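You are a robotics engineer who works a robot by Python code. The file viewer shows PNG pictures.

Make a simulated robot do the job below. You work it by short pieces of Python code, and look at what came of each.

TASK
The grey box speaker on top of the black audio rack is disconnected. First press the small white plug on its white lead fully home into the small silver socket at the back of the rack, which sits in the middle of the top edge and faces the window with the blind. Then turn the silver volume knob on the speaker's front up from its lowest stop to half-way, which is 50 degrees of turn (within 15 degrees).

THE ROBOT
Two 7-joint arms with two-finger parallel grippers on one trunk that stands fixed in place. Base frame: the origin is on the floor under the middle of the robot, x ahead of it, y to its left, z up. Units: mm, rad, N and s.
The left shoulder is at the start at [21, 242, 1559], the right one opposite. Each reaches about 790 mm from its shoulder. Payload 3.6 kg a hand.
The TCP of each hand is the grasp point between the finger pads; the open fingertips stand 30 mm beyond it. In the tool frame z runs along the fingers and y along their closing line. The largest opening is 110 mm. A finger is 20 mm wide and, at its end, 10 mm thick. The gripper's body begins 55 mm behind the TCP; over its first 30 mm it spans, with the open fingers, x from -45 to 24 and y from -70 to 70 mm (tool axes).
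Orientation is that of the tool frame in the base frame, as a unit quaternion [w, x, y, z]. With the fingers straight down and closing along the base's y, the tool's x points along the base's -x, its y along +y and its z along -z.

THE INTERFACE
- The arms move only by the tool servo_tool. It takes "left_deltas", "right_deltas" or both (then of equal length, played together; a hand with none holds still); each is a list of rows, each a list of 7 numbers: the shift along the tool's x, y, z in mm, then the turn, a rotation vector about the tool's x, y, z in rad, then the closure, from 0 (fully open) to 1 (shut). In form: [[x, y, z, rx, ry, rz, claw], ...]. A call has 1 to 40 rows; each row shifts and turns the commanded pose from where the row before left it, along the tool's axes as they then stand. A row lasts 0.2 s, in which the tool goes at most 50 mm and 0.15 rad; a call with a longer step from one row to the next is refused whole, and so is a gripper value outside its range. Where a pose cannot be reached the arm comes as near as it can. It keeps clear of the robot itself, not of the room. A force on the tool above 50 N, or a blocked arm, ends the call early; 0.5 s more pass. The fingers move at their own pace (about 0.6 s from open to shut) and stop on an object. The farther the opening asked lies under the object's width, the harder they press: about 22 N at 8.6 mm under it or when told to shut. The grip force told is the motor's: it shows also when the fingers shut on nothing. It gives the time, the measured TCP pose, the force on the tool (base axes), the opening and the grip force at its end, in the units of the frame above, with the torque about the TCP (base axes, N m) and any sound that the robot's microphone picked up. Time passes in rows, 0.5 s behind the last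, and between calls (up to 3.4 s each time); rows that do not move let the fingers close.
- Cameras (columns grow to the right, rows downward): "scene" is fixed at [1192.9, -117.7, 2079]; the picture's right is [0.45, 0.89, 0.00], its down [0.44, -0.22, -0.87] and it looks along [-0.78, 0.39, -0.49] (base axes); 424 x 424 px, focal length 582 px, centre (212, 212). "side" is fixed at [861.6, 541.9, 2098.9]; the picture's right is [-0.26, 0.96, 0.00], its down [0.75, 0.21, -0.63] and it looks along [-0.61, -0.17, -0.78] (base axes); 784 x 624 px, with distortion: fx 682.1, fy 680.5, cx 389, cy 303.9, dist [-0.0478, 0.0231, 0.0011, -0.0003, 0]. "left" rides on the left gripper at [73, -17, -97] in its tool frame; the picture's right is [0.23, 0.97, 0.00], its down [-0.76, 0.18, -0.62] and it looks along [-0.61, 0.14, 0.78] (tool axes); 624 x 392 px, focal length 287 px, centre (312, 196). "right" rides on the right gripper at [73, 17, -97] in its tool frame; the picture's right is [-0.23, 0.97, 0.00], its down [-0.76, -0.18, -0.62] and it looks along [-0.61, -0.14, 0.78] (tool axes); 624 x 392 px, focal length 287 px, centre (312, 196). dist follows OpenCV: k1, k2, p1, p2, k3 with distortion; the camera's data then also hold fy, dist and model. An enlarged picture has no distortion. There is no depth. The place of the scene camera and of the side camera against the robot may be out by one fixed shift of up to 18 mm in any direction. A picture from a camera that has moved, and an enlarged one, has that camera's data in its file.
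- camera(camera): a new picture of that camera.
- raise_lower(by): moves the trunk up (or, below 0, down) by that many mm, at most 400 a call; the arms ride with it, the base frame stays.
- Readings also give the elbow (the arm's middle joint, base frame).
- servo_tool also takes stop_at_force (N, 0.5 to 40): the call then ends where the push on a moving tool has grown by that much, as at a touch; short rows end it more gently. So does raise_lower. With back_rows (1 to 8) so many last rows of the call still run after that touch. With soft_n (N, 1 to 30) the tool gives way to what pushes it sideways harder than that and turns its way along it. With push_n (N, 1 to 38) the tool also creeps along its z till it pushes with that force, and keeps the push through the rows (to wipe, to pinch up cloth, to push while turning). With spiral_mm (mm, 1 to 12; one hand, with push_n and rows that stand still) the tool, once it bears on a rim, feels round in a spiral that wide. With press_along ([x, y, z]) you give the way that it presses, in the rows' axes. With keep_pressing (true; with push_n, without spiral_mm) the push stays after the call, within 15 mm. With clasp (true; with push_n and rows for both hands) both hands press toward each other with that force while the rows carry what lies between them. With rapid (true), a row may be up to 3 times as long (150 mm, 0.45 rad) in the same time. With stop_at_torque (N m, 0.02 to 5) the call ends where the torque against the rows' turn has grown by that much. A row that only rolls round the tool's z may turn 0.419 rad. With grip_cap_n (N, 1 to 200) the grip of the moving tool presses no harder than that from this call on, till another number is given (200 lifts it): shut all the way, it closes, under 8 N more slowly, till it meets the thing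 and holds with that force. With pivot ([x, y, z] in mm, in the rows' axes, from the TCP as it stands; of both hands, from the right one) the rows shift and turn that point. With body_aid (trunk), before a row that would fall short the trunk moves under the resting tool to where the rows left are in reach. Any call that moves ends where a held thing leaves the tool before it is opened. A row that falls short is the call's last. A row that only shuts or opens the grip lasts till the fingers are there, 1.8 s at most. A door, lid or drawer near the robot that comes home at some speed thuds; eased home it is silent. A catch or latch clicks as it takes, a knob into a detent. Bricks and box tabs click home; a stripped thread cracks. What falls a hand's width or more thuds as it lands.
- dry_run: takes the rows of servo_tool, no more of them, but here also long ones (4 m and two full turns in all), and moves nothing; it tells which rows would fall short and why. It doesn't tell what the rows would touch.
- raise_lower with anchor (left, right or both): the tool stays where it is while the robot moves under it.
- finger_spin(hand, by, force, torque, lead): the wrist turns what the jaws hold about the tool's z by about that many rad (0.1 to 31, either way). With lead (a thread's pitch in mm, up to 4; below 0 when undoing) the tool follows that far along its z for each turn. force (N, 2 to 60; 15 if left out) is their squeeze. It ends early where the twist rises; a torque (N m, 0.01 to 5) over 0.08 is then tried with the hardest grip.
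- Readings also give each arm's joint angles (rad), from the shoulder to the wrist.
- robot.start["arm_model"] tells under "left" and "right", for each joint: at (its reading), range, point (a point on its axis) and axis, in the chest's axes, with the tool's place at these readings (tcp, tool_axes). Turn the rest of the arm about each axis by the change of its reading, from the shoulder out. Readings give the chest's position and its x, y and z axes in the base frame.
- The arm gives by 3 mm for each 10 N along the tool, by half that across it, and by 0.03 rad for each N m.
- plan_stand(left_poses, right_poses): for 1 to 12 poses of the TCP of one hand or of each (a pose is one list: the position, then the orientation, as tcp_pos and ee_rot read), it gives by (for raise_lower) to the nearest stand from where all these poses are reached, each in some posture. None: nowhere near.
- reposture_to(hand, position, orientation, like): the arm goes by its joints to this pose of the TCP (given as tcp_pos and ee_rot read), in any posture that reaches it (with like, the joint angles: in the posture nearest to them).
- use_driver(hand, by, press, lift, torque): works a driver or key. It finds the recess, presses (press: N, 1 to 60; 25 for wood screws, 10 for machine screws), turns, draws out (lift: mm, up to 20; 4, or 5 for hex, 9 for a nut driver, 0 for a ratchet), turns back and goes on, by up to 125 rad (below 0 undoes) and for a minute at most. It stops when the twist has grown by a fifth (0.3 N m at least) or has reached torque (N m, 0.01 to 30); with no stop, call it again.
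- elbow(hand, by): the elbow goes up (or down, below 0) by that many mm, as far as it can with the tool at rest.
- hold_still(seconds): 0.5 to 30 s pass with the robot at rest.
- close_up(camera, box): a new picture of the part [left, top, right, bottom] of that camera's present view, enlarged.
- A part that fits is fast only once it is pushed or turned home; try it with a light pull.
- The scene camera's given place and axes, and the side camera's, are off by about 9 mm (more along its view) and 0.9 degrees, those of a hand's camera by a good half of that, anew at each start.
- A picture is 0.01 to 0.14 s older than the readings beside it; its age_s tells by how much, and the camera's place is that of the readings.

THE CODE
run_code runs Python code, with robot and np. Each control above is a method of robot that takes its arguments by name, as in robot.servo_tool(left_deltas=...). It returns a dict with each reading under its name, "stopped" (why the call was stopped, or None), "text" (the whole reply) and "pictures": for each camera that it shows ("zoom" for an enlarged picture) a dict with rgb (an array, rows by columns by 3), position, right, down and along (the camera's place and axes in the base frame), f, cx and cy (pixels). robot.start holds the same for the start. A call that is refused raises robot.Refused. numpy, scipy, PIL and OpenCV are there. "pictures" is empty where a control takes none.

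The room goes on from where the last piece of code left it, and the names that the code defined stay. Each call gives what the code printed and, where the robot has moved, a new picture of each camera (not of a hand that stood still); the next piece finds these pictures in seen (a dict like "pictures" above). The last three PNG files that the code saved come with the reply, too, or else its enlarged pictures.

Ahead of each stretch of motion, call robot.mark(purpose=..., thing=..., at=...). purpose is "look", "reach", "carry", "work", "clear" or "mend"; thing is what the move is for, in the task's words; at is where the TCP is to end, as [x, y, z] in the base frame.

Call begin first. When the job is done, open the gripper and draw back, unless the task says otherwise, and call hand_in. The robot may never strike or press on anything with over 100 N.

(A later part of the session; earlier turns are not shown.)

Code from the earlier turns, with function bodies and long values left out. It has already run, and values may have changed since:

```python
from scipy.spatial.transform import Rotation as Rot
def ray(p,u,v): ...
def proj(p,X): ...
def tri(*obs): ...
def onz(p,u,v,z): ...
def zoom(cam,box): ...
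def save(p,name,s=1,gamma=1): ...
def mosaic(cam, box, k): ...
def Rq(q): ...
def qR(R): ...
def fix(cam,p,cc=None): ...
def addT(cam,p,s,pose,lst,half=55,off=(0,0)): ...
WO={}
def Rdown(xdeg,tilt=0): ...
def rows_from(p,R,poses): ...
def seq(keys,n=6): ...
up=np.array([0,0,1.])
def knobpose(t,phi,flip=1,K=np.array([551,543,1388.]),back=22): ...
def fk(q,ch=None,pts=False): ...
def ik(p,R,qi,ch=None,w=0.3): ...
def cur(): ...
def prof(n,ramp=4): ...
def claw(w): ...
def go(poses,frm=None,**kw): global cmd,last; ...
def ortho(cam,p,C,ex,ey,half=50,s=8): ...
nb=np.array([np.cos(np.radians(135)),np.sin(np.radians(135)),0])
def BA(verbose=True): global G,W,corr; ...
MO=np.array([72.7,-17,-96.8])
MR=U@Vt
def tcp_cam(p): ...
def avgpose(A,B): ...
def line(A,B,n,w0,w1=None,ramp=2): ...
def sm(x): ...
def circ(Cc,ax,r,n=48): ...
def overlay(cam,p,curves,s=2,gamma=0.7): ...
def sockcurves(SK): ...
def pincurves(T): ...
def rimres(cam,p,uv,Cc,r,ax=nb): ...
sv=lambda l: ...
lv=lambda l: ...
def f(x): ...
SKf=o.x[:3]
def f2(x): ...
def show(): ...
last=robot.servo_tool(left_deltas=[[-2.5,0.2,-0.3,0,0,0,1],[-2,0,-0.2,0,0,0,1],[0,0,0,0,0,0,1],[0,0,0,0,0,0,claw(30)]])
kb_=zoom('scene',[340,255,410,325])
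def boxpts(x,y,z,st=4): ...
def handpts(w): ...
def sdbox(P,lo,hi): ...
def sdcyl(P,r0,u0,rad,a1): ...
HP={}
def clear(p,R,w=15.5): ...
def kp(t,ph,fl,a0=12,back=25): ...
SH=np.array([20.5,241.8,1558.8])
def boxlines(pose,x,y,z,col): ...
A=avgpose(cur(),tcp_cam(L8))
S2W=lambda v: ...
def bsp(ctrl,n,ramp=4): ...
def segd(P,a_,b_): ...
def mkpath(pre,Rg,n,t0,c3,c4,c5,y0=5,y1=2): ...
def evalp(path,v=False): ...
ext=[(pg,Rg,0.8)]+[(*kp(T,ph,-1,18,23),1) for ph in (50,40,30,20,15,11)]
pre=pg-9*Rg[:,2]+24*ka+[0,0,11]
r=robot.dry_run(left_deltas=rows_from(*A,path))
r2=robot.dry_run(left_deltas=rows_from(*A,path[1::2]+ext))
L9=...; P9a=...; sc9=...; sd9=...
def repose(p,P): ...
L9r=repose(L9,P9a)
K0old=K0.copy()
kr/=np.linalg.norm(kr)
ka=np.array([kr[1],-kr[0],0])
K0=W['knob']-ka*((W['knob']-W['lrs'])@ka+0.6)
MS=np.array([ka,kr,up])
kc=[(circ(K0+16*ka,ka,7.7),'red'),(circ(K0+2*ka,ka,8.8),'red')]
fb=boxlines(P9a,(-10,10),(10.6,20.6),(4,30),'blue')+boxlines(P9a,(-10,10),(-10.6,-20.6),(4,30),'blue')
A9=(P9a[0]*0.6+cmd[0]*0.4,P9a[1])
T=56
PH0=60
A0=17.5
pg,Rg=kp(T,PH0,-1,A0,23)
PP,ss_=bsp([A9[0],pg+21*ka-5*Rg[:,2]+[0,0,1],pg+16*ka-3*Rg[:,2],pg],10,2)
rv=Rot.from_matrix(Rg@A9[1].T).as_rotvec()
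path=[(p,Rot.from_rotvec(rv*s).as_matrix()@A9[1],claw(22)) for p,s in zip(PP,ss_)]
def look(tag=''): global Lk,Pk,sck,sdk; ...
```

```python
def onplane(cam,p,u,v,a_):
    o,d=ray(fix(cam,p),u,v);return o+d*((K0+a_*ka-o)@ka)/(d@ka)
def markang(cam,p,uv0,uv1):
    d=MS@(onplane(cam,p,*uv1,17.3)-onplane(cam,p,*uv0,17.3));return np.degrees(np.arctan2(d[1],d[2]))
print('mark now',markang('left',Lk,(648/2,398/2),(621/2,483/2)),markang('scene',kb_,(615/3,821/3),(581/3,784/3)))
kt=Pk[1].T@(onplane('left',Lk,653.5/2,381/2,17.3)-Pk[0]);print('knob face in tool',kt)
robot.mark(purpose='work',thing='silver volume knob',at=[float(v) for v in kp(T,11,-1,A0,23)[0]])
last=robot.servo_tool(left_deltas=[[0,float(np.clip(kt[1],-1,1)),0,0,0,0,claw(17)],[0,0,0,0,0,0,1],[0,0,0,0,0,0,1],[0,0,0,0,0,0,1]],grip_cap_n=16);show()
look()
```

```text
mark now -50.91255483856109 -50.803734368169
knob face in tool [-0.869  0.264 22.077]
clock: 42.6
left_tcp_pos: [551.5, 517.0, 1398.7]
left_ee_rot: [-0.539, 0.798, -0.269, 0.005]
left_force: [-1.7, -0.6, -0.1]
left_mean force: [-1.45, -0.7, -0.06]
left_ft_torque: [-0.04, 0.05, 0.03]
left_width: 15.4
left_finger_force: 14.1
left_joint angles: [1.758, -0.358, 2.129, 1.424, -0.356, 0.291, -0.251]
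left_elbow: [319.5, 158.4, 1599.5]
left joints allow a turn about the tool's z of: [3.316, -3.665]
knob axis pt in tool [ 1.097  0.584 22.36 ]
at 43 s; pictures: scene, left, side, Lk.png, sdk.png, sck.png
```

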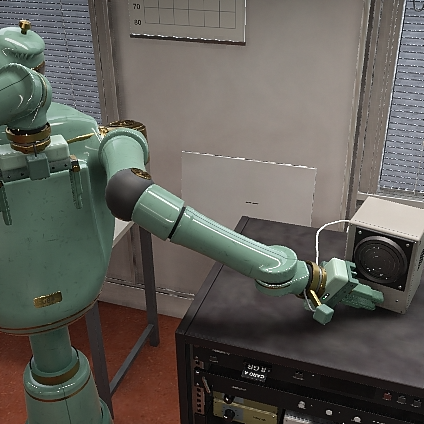

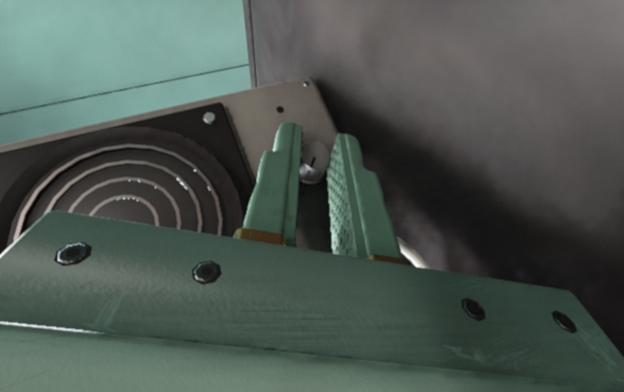

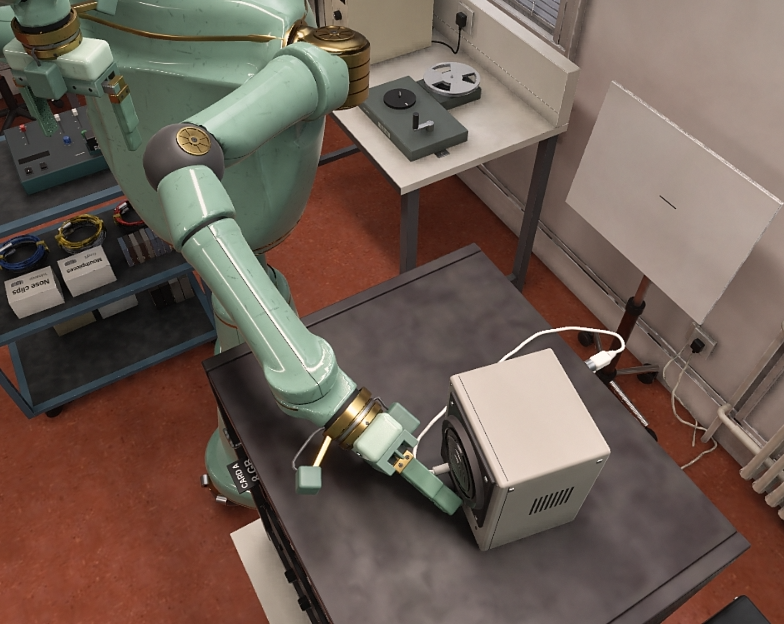

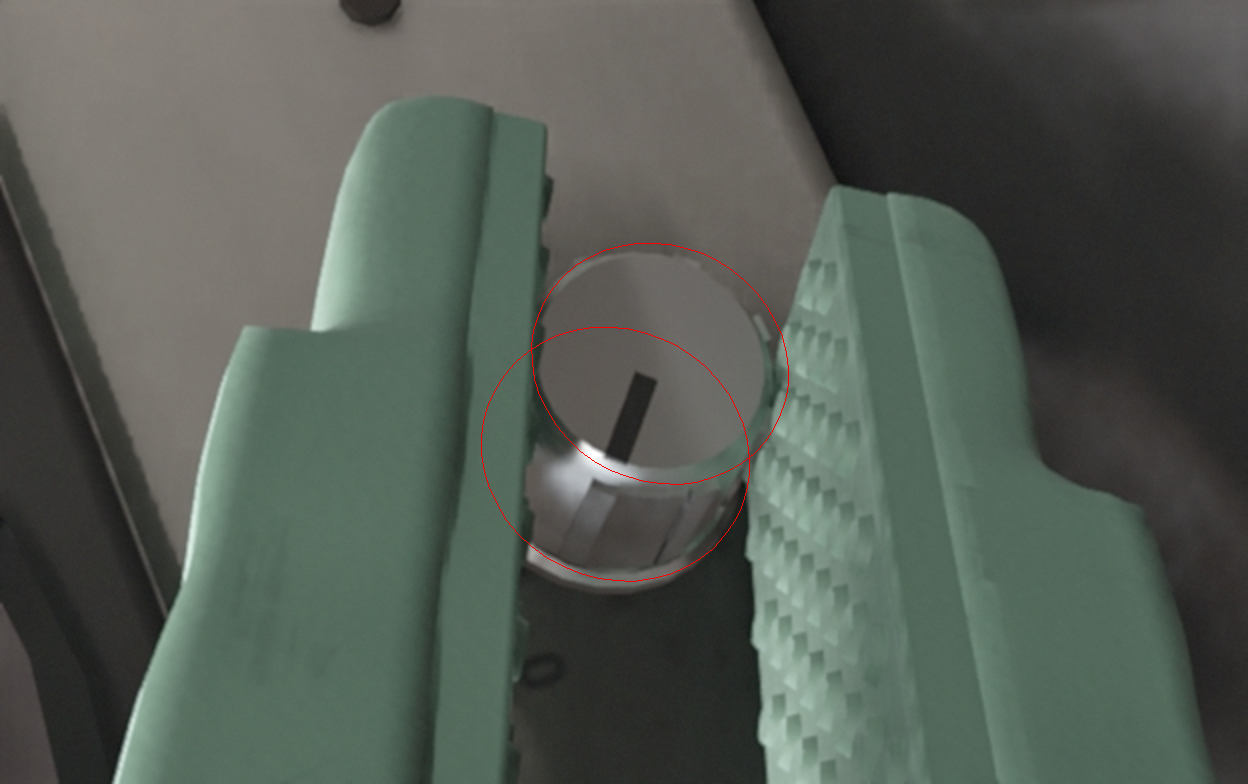

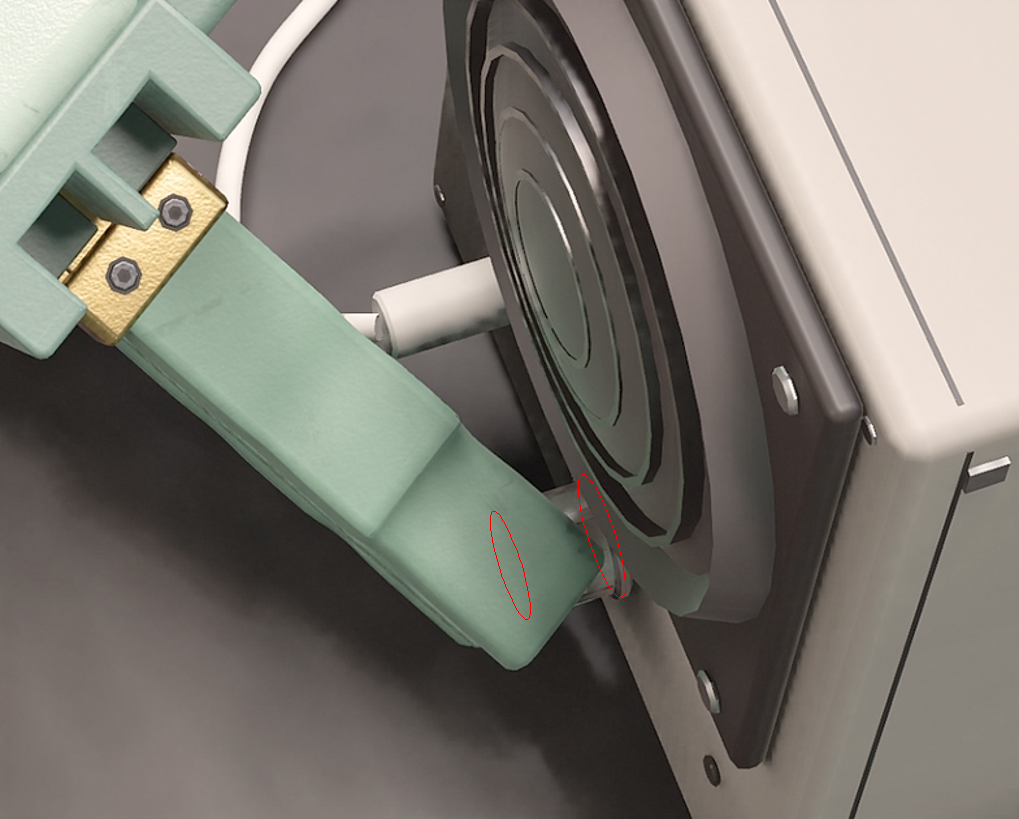

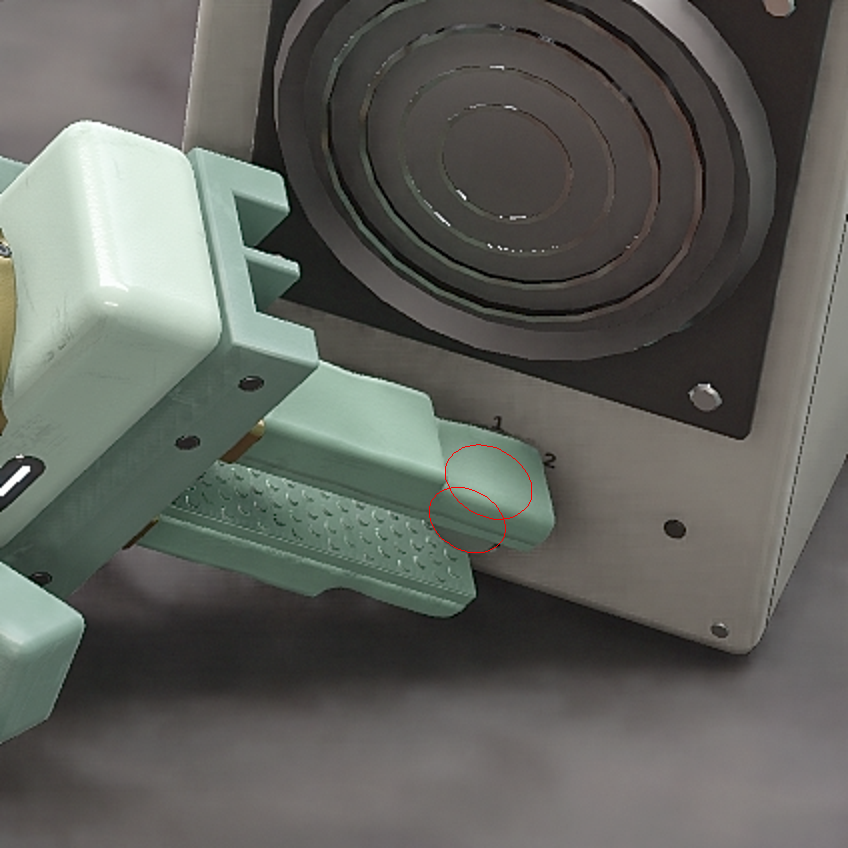

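```python
kt=Pk[1].T@(onplane('left',Lk,652/2,359/2,17.3)-Pk[0]);print('knob face in tool',kt)
kt[1]=0.0
R0=Pk[1];KF=K0+17.3*ka;G0=(KF-R0@kt,R0)
print('axis in tool',R0.T@ka)
def turnpose(th):
    R=Rot.from_rotvec(-ka*np.radians(th)).as_matrix()@R0;return KF-R@kt,R
Fp=np.vstack([np.vstack([boxpts((-10,10),(s*7.7,s*19.5),(7,30),1),boxpts((-10,10),(s*7.7,s*23.5),(-45,7),1)]) for s in (1,-1)]);HP[15]=(Fp,HP[16][1])
q=np.array(last['left_joint angles'])
for th in (0,4,8,12,16,20,25,30,40,45,47,49,50):
    p,R=turnpose(th);q,e=ik(p,R,q);print(th,np.linalg.norm(p-190*R[:,2]-SH).round(1),q,' '.join(f'{k}:{v:.1f}' for k,v in clear(p,R,15).items() if v<12))
path=[(*turnpose(48*s),1) for s in prof(18,3)]
print(robot.dry_run(left_deltas=rows_from(*G0,path))['text'])
```

```text
knob face in tool [ 0.602 -0.183 21.981]
axis in tool [ 0.829  0.002 -0.559]
0 493.8 [ 1.749 -0.354  2.128  1.415 -0.357  0.296 -0.25 ] ftop:5.7 fbox:4.0 fdrv:5.4 fslv:3.5 btop:5.0
4 498.3 [ 1.813 -0.307  2.209  1.388 -0.387  0.351 -0.359] ftop:5.7 fbox:4.0 fdrv:5.2 fslv:2.7 btop:10.1
8 503.8 [ 1.866 -0.258  2.282  1.355 -0.413  0.416 -0.471] ftop:5.8 fbox:4.0 fdrv:5.1 fslv:1.9 bdrv:10.4
12 510.3 [ 1.907 -0.208  2.347  1.315 -0.435  0.491 -0.586] ftop:6.1 fbox:4.0 fdrv:5.2 fslv:1.6 bdrv:8.0
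16 517.6 [ 1.938 -0.159  2.403  1.268 -0.454  0.573 -0.701] ftop:6.4 fbox:4.0 fdrv:5.4 fslv:1.8 bdrv:8.0
20 525.7 [ 1.958 -0.111  2.451  1.215 -0.469  0.663 -0.817] ftop:6.9 fbox:4.0 fdrv:5.7 fslv:2.9 bdrv:8.0
25 536.8 [ 1.968 -0.056  2.5    1.136 -0.485  0.785 -0.961] ftop:7.6 fbox:4.0 fdrv:6.3 fslv:4.8 bdrv:8.0
30 548.9 [ 1.962 -0.004  2.537  1.043 -0.501  0.918 -1.104] ftop:8.5 fbox:4.0 fdrv:7.0 fslv:6.6 bdrv:8.0
40 575.4 [ 1.896  0.087  2.566  0.795 -0.514  1.23  -1.405] ftop:10.7 fbox:4.0 fdrv:8.9 fslv:9.7 bdrv:8.0
45 589.5 [ 1.828  0.141  2.566  0.609 -0.536  1.431 -1.568] fbox:4.0 fdrv:9.9 fslv:11.5 bdrv:8.0
47 595.2 [ 1.786  0.169  2.563  0.502 -0.553  1.535 -1.644] fbox:4.0 fdrv:10.3 bdrv:8.0
49 601.0 [ 1.714  0.214  2.552  0.327 -0.578  1.689 -1.745] fbox:4.0 fdrv:10.5 bdrv:8.0
50 603.9 [ 1.659  0.249  2.541  0.194 -0.597  1.794 -1.811] fbox:4.0 fdrv:10.7 bdrv:8.0
every row is in reach
at 43 s; pictures: scene, side
```

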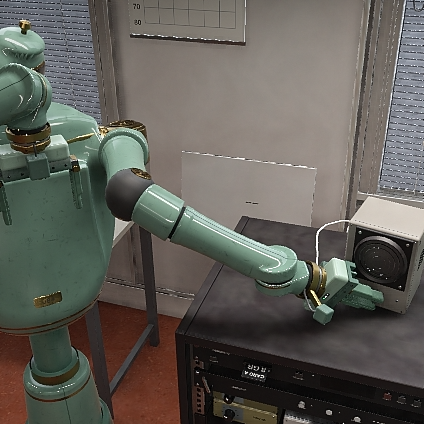

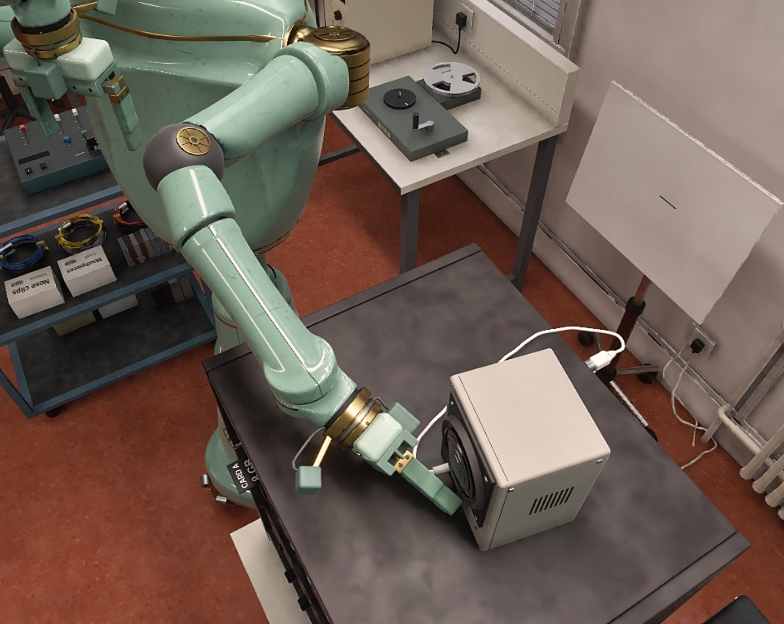

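```python
path=[(*turnpose(48*s),1) for s in prof(22,4)]
robot.mark(purpose='work',thing='silver volume knob',at=[float(v) for v in path[-1][0]])
go(path,frm=G0,stop_at_force=8);print(last['stopped'])
look()
print('hand turned',np.degrees(Rot.from_matrix(Pk[1]@R0.T).as_rotvec()@MS.T))
```

```text
clock: 47.5
left_tcp_pos: [560.9, 522.1, 1408.5]
left_ee_rot: [-0.228, 0.848, -0.429, -0.21]
left_force: [-0.3, 2.8, 2.3]
left_ft_torque: [0.1, 0.03, 0.01]
left_width: 15.0
left_finger_force: 13.9
left_joint angles: [1.751, 0.126, 2.334, 0.494, -0.314, 1.562, -1.728]
left_elbow: [324.8, 301.9, 1592.1]
left joints allow a turn about the tool's z of: [1.222, -5.061]
trunk travel left (down, up): [-672.0, 91.0]
chest position: [1.2, 0.5, 1557.7]
heard: click
err [-0.724 -1.576  1.769] [ 0.443  0.009 -0.102]
None
knob axis pt in tool [ 0.89  -0.736 22.921]
hand turned [-47.715   0.265   0.054]
at 48 s; pictures: scene, left, side, Lk.png, sdk.png, sck.png
```

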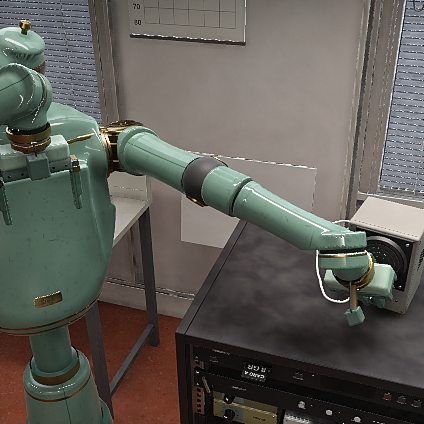

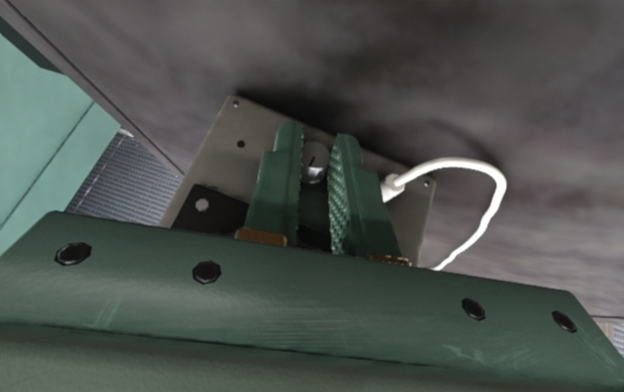

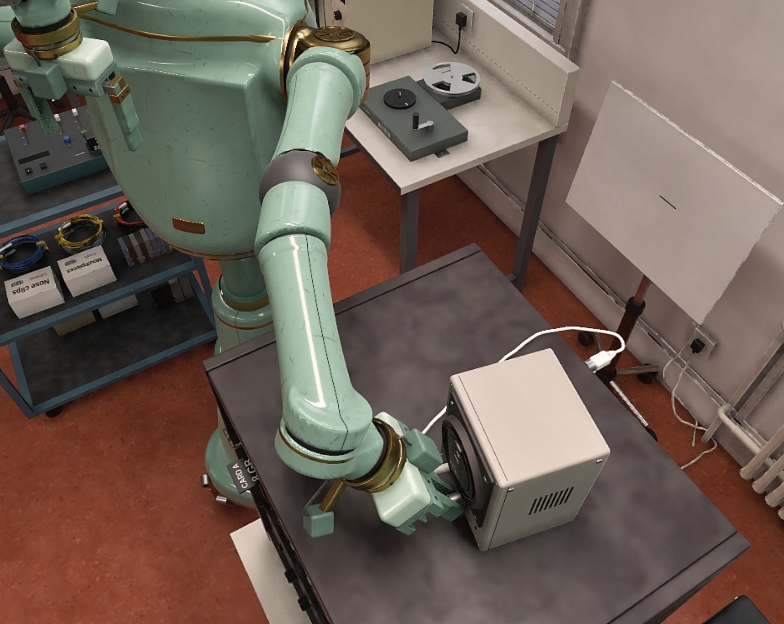

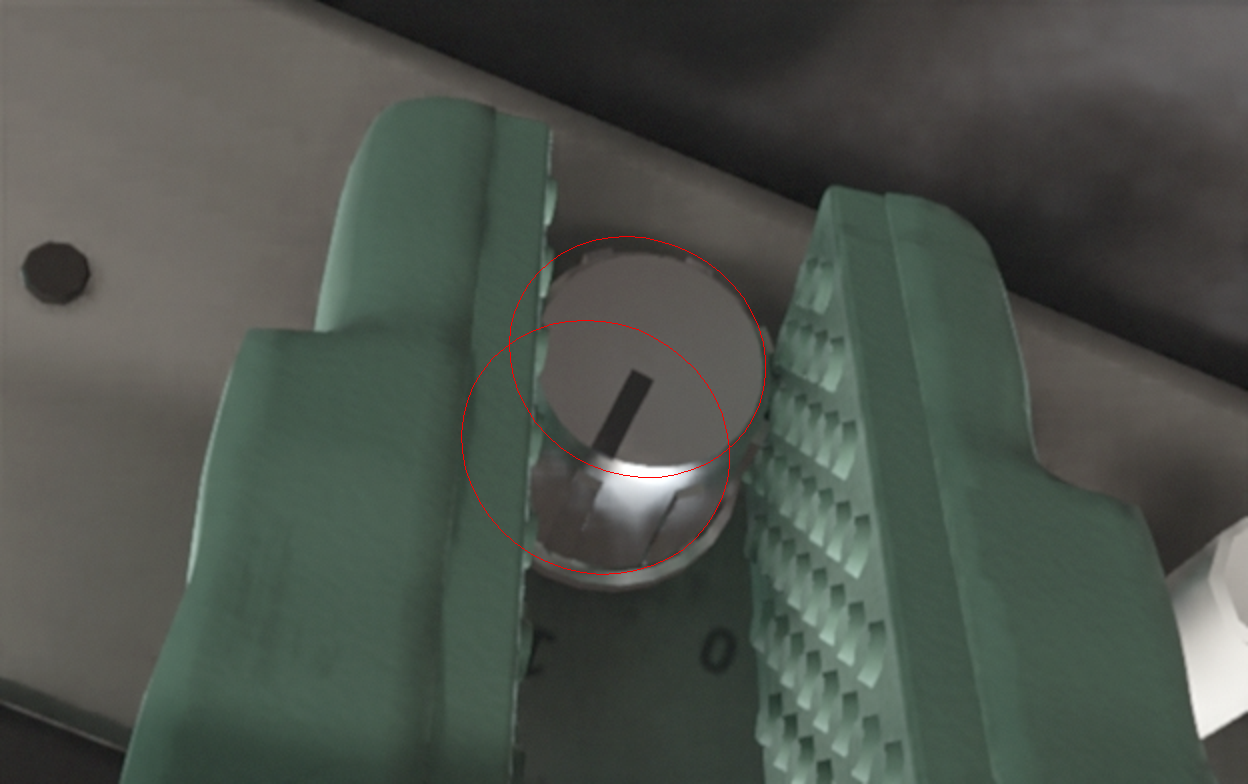

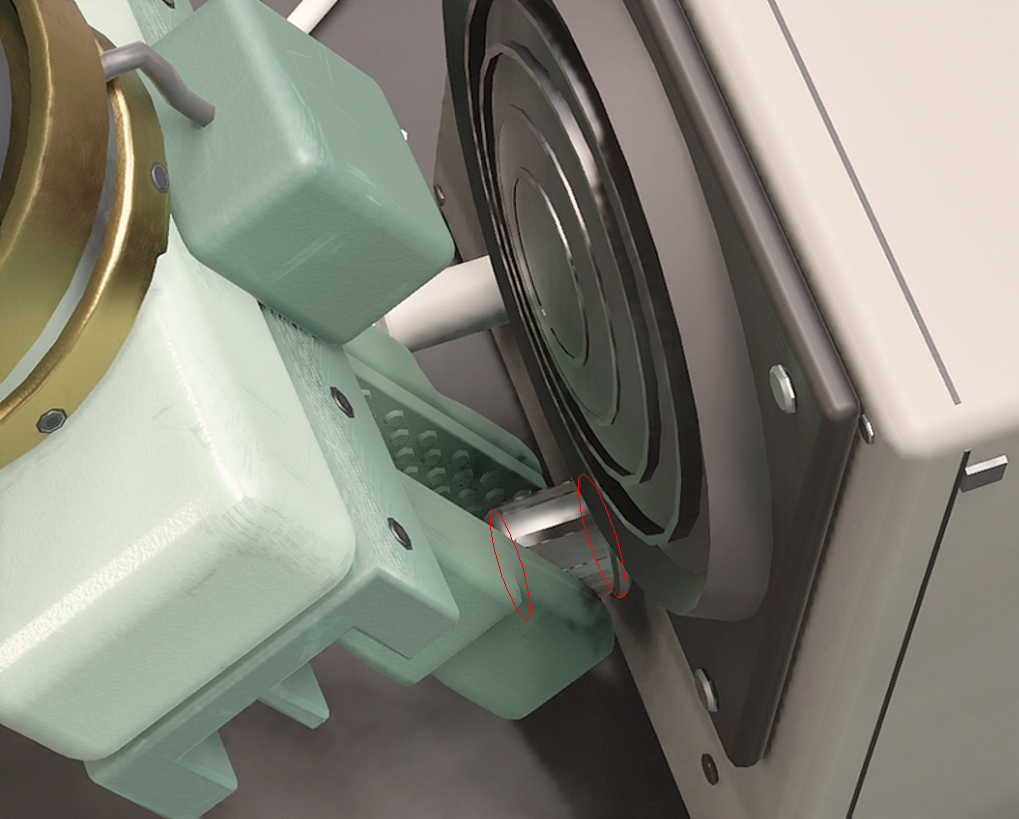

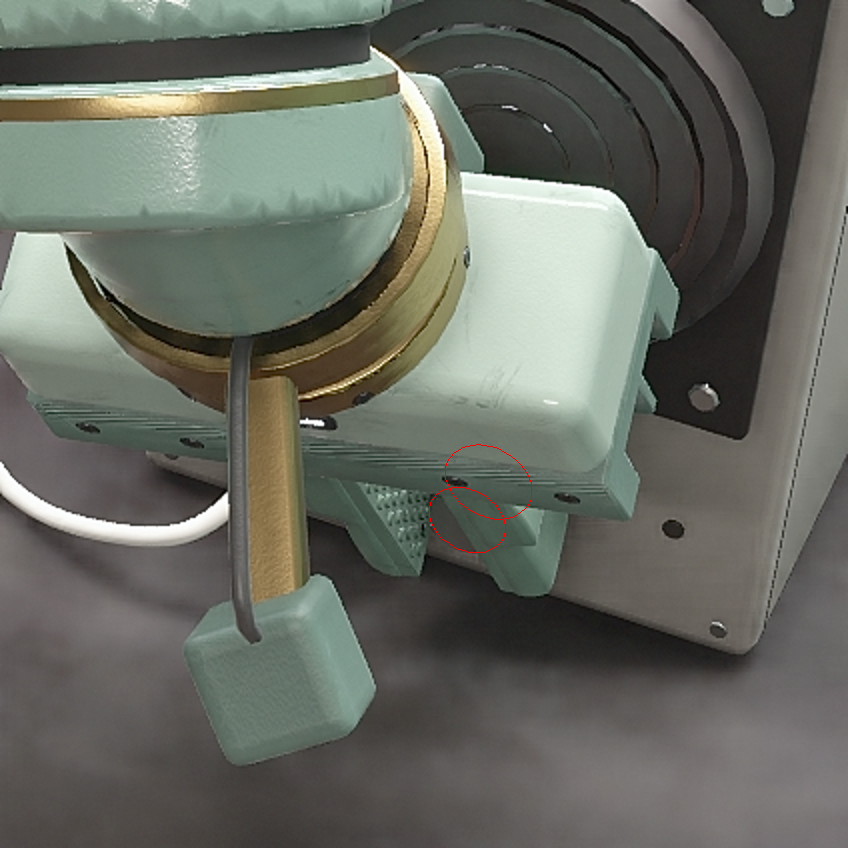

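```python
print('mark now',markang('left',Lk,(643/2,374/2),(601/2,454/2)))
A=Pk
def rp(s):
    R=Rot.from_rotvec(ka*np.radians(14*min(1,s*1.6))).as_matrix()@A[1]
    c_=A[0]+A[1]@kt
    d=2*s*(1-s)*np.array([60,0,15.])+s*s*np.array([105,-70,95.])
    return c_+MS.T@d-R@kt,R
path=[(A[0],A[1],claw(32)),(A[0],A[1],claw(32))]+[(*rp(s),claw(32+40*sm((s-0.4)/0.5))) for s in prof(13,4)]
for p,R,cl_ in path: print(np.linalg.norm(p-190*R[:,2]-SH).round(1),' '.join(f'{k}:{v:.0f}' for k,v in clear(p,R,110*(1-cl_)).items() if v<20))
r=robot.dry_run(left_deltas=rows_from(*A,path));print(r['text'])
```

```text
mark now 5.8743976240180995
596.6 ftop:12 fbox:5 fdrv:10 fslv:8 bbox:18 bdrv:9
596.6 ftop:12 fbox:5 fdrv:10 fslv:8 bbox:18 bdrv:9
595.6 ftop:13 fbox:8 fdrv:13 fslv:8 bdrv:12
593.5 ftop:15 fbox:15 fdrv:17 fslv:8 bdrv:19
589.9 ftop:18 fslv:8
585.0 fslv:16
578.9 
572.0 
564.3 
557.1 
553.6 
549.7 
546.1 
543.3 
541.8 
every row is in reach
at 48 s; pictures: scene, side
```

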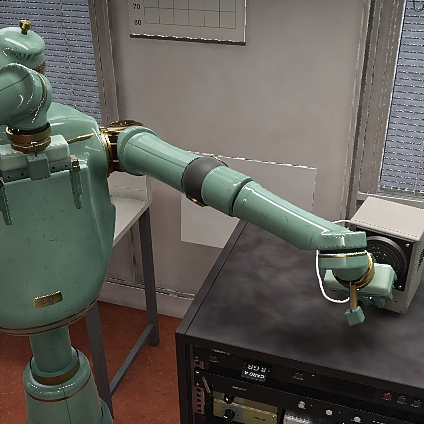

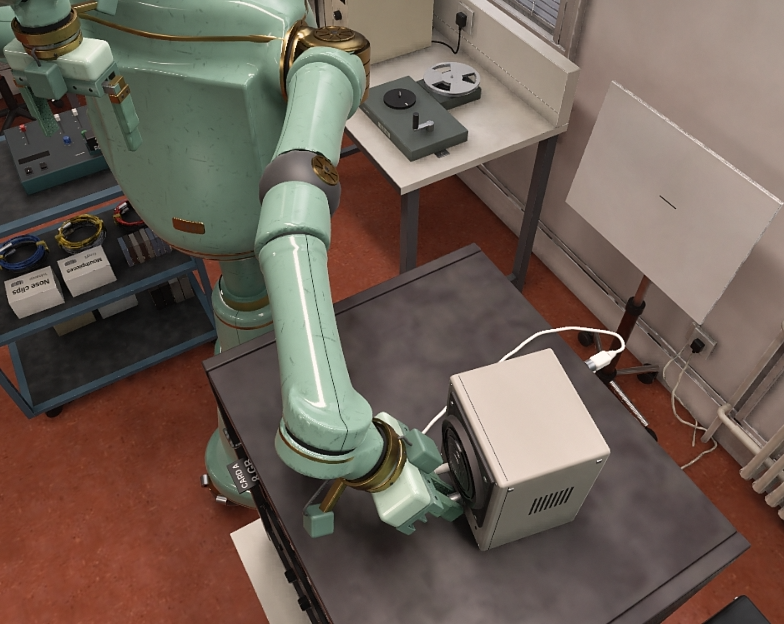

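```python
robot.mark(purpose='clear',thing='silver volume knob',at=[float(v) for v in path[-1][0]])
go(path,frm=A,grip_cap_n=200);print(last['stopped'])
kf=zoom('scene',[340,255,410,325]);save(kf,'kf.png',2,gamma=0.7)
save(ortho('scene',kf,K0+17.3*ka,kr,up,30,12),'o.png',gamma=0.7)
sdf=zoom('side',[535,300,665,404])
save(overlay('side',sdf,[(circ(SKf,nb,8.8),'red')],3)[600:1400,700:1700],'ov2.png')
```

```text
clock: 51.1
left_tcp_pos: [555.5, 395.6, 1502.5]
left_ee_rot: [-0.326, 0.85, -0.388, -0.147]
left_force: [0.8, 0.4, -0.2]
left_ft_torque: [-0.02, 0.01, 0.01]
left_width: 70.1
left_finger_force: 0.1
left_joint angles: [2.037, -0.393, 2.204, 1.114, -0.077, 1.288, -1.51]
left_elbow: [296.2, 142.6, 1677.8]
left joints allow a turn about the tool's z of: [1.571, 0.0]
trunk travel left (down, up): [-672.0, 91.0]
chest position: [1.1, 0.1, 1558.5]
err [0.144 1.434 1.544] [-0.115 -0.2    0.023]
None
at 51 s; pictures: scene, left, side, kf.png, o.png, ov2.png
```

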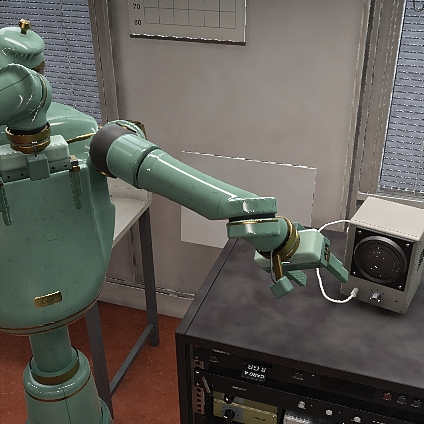

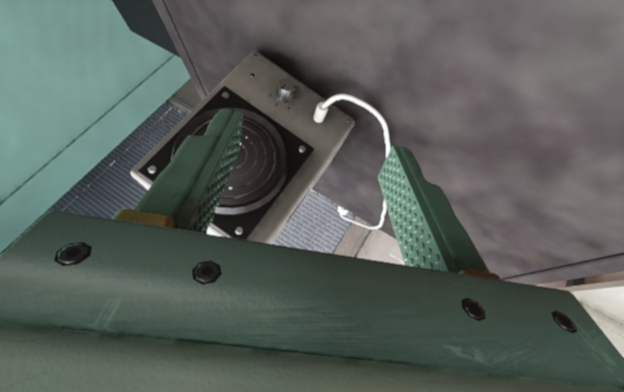

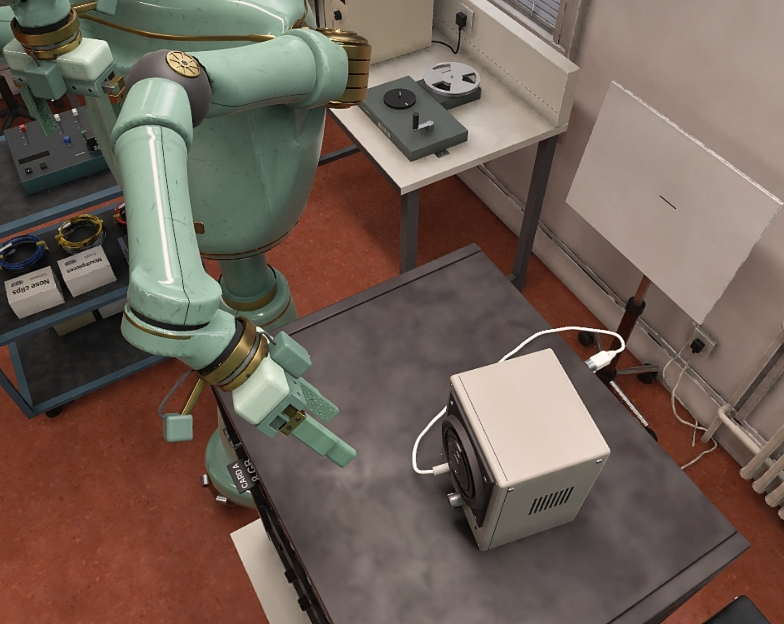

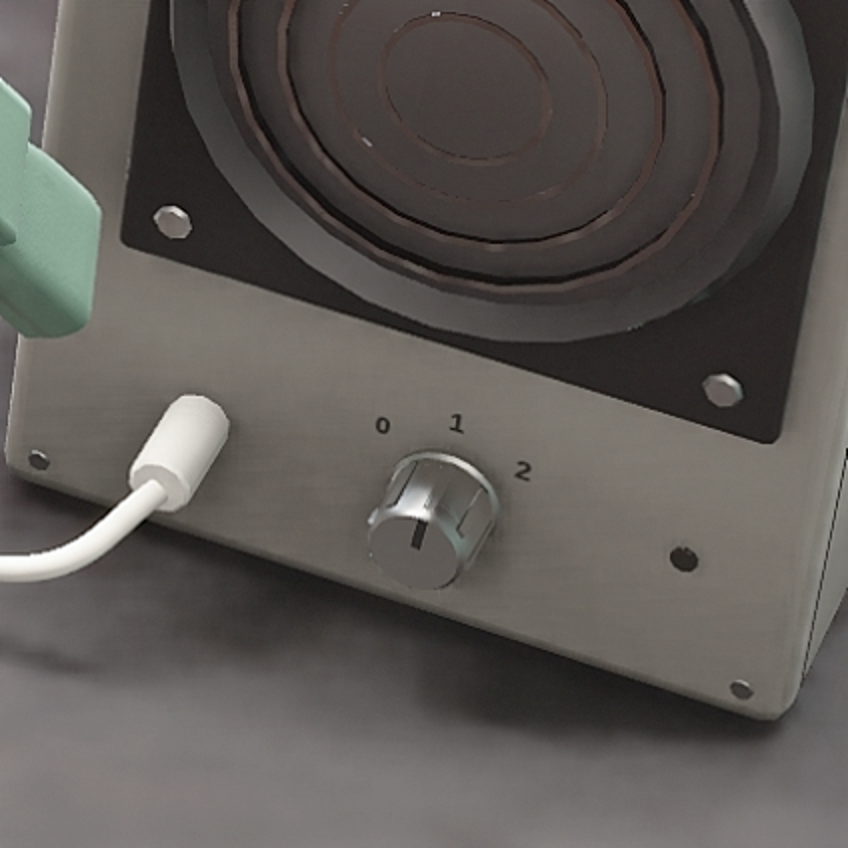

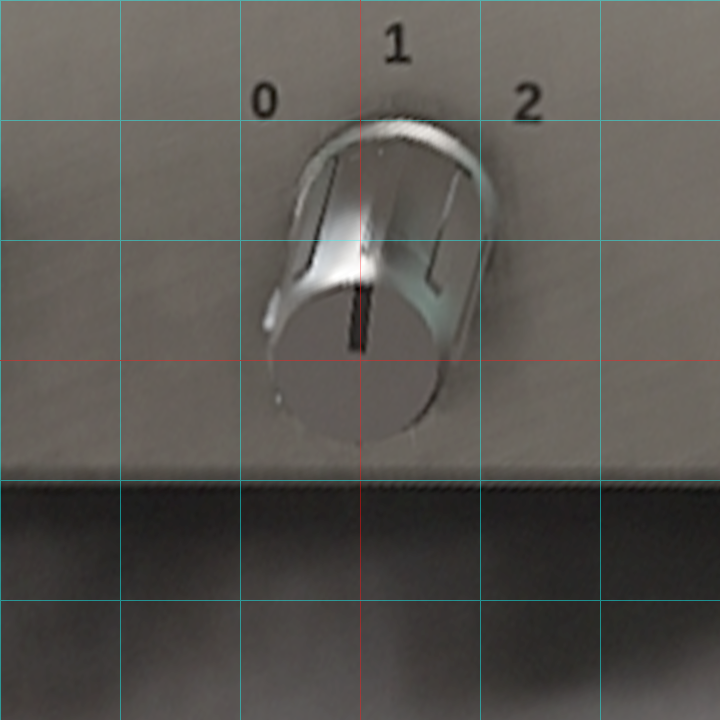

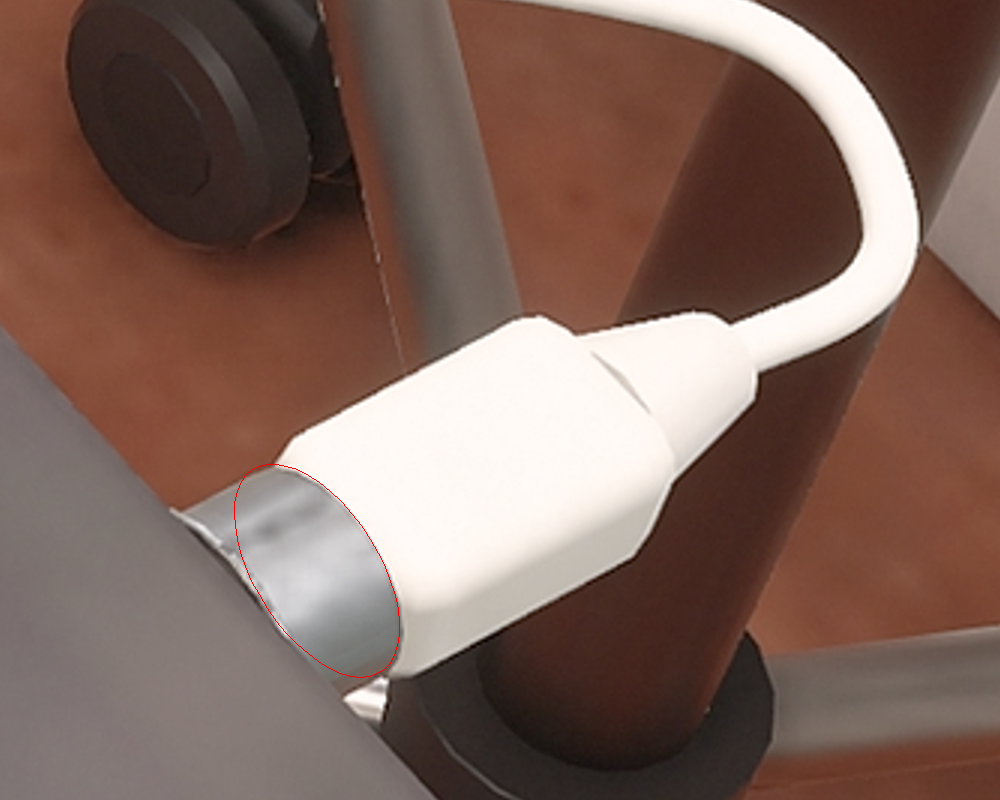

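Request:
hand_in()

```text
Handed in.
```

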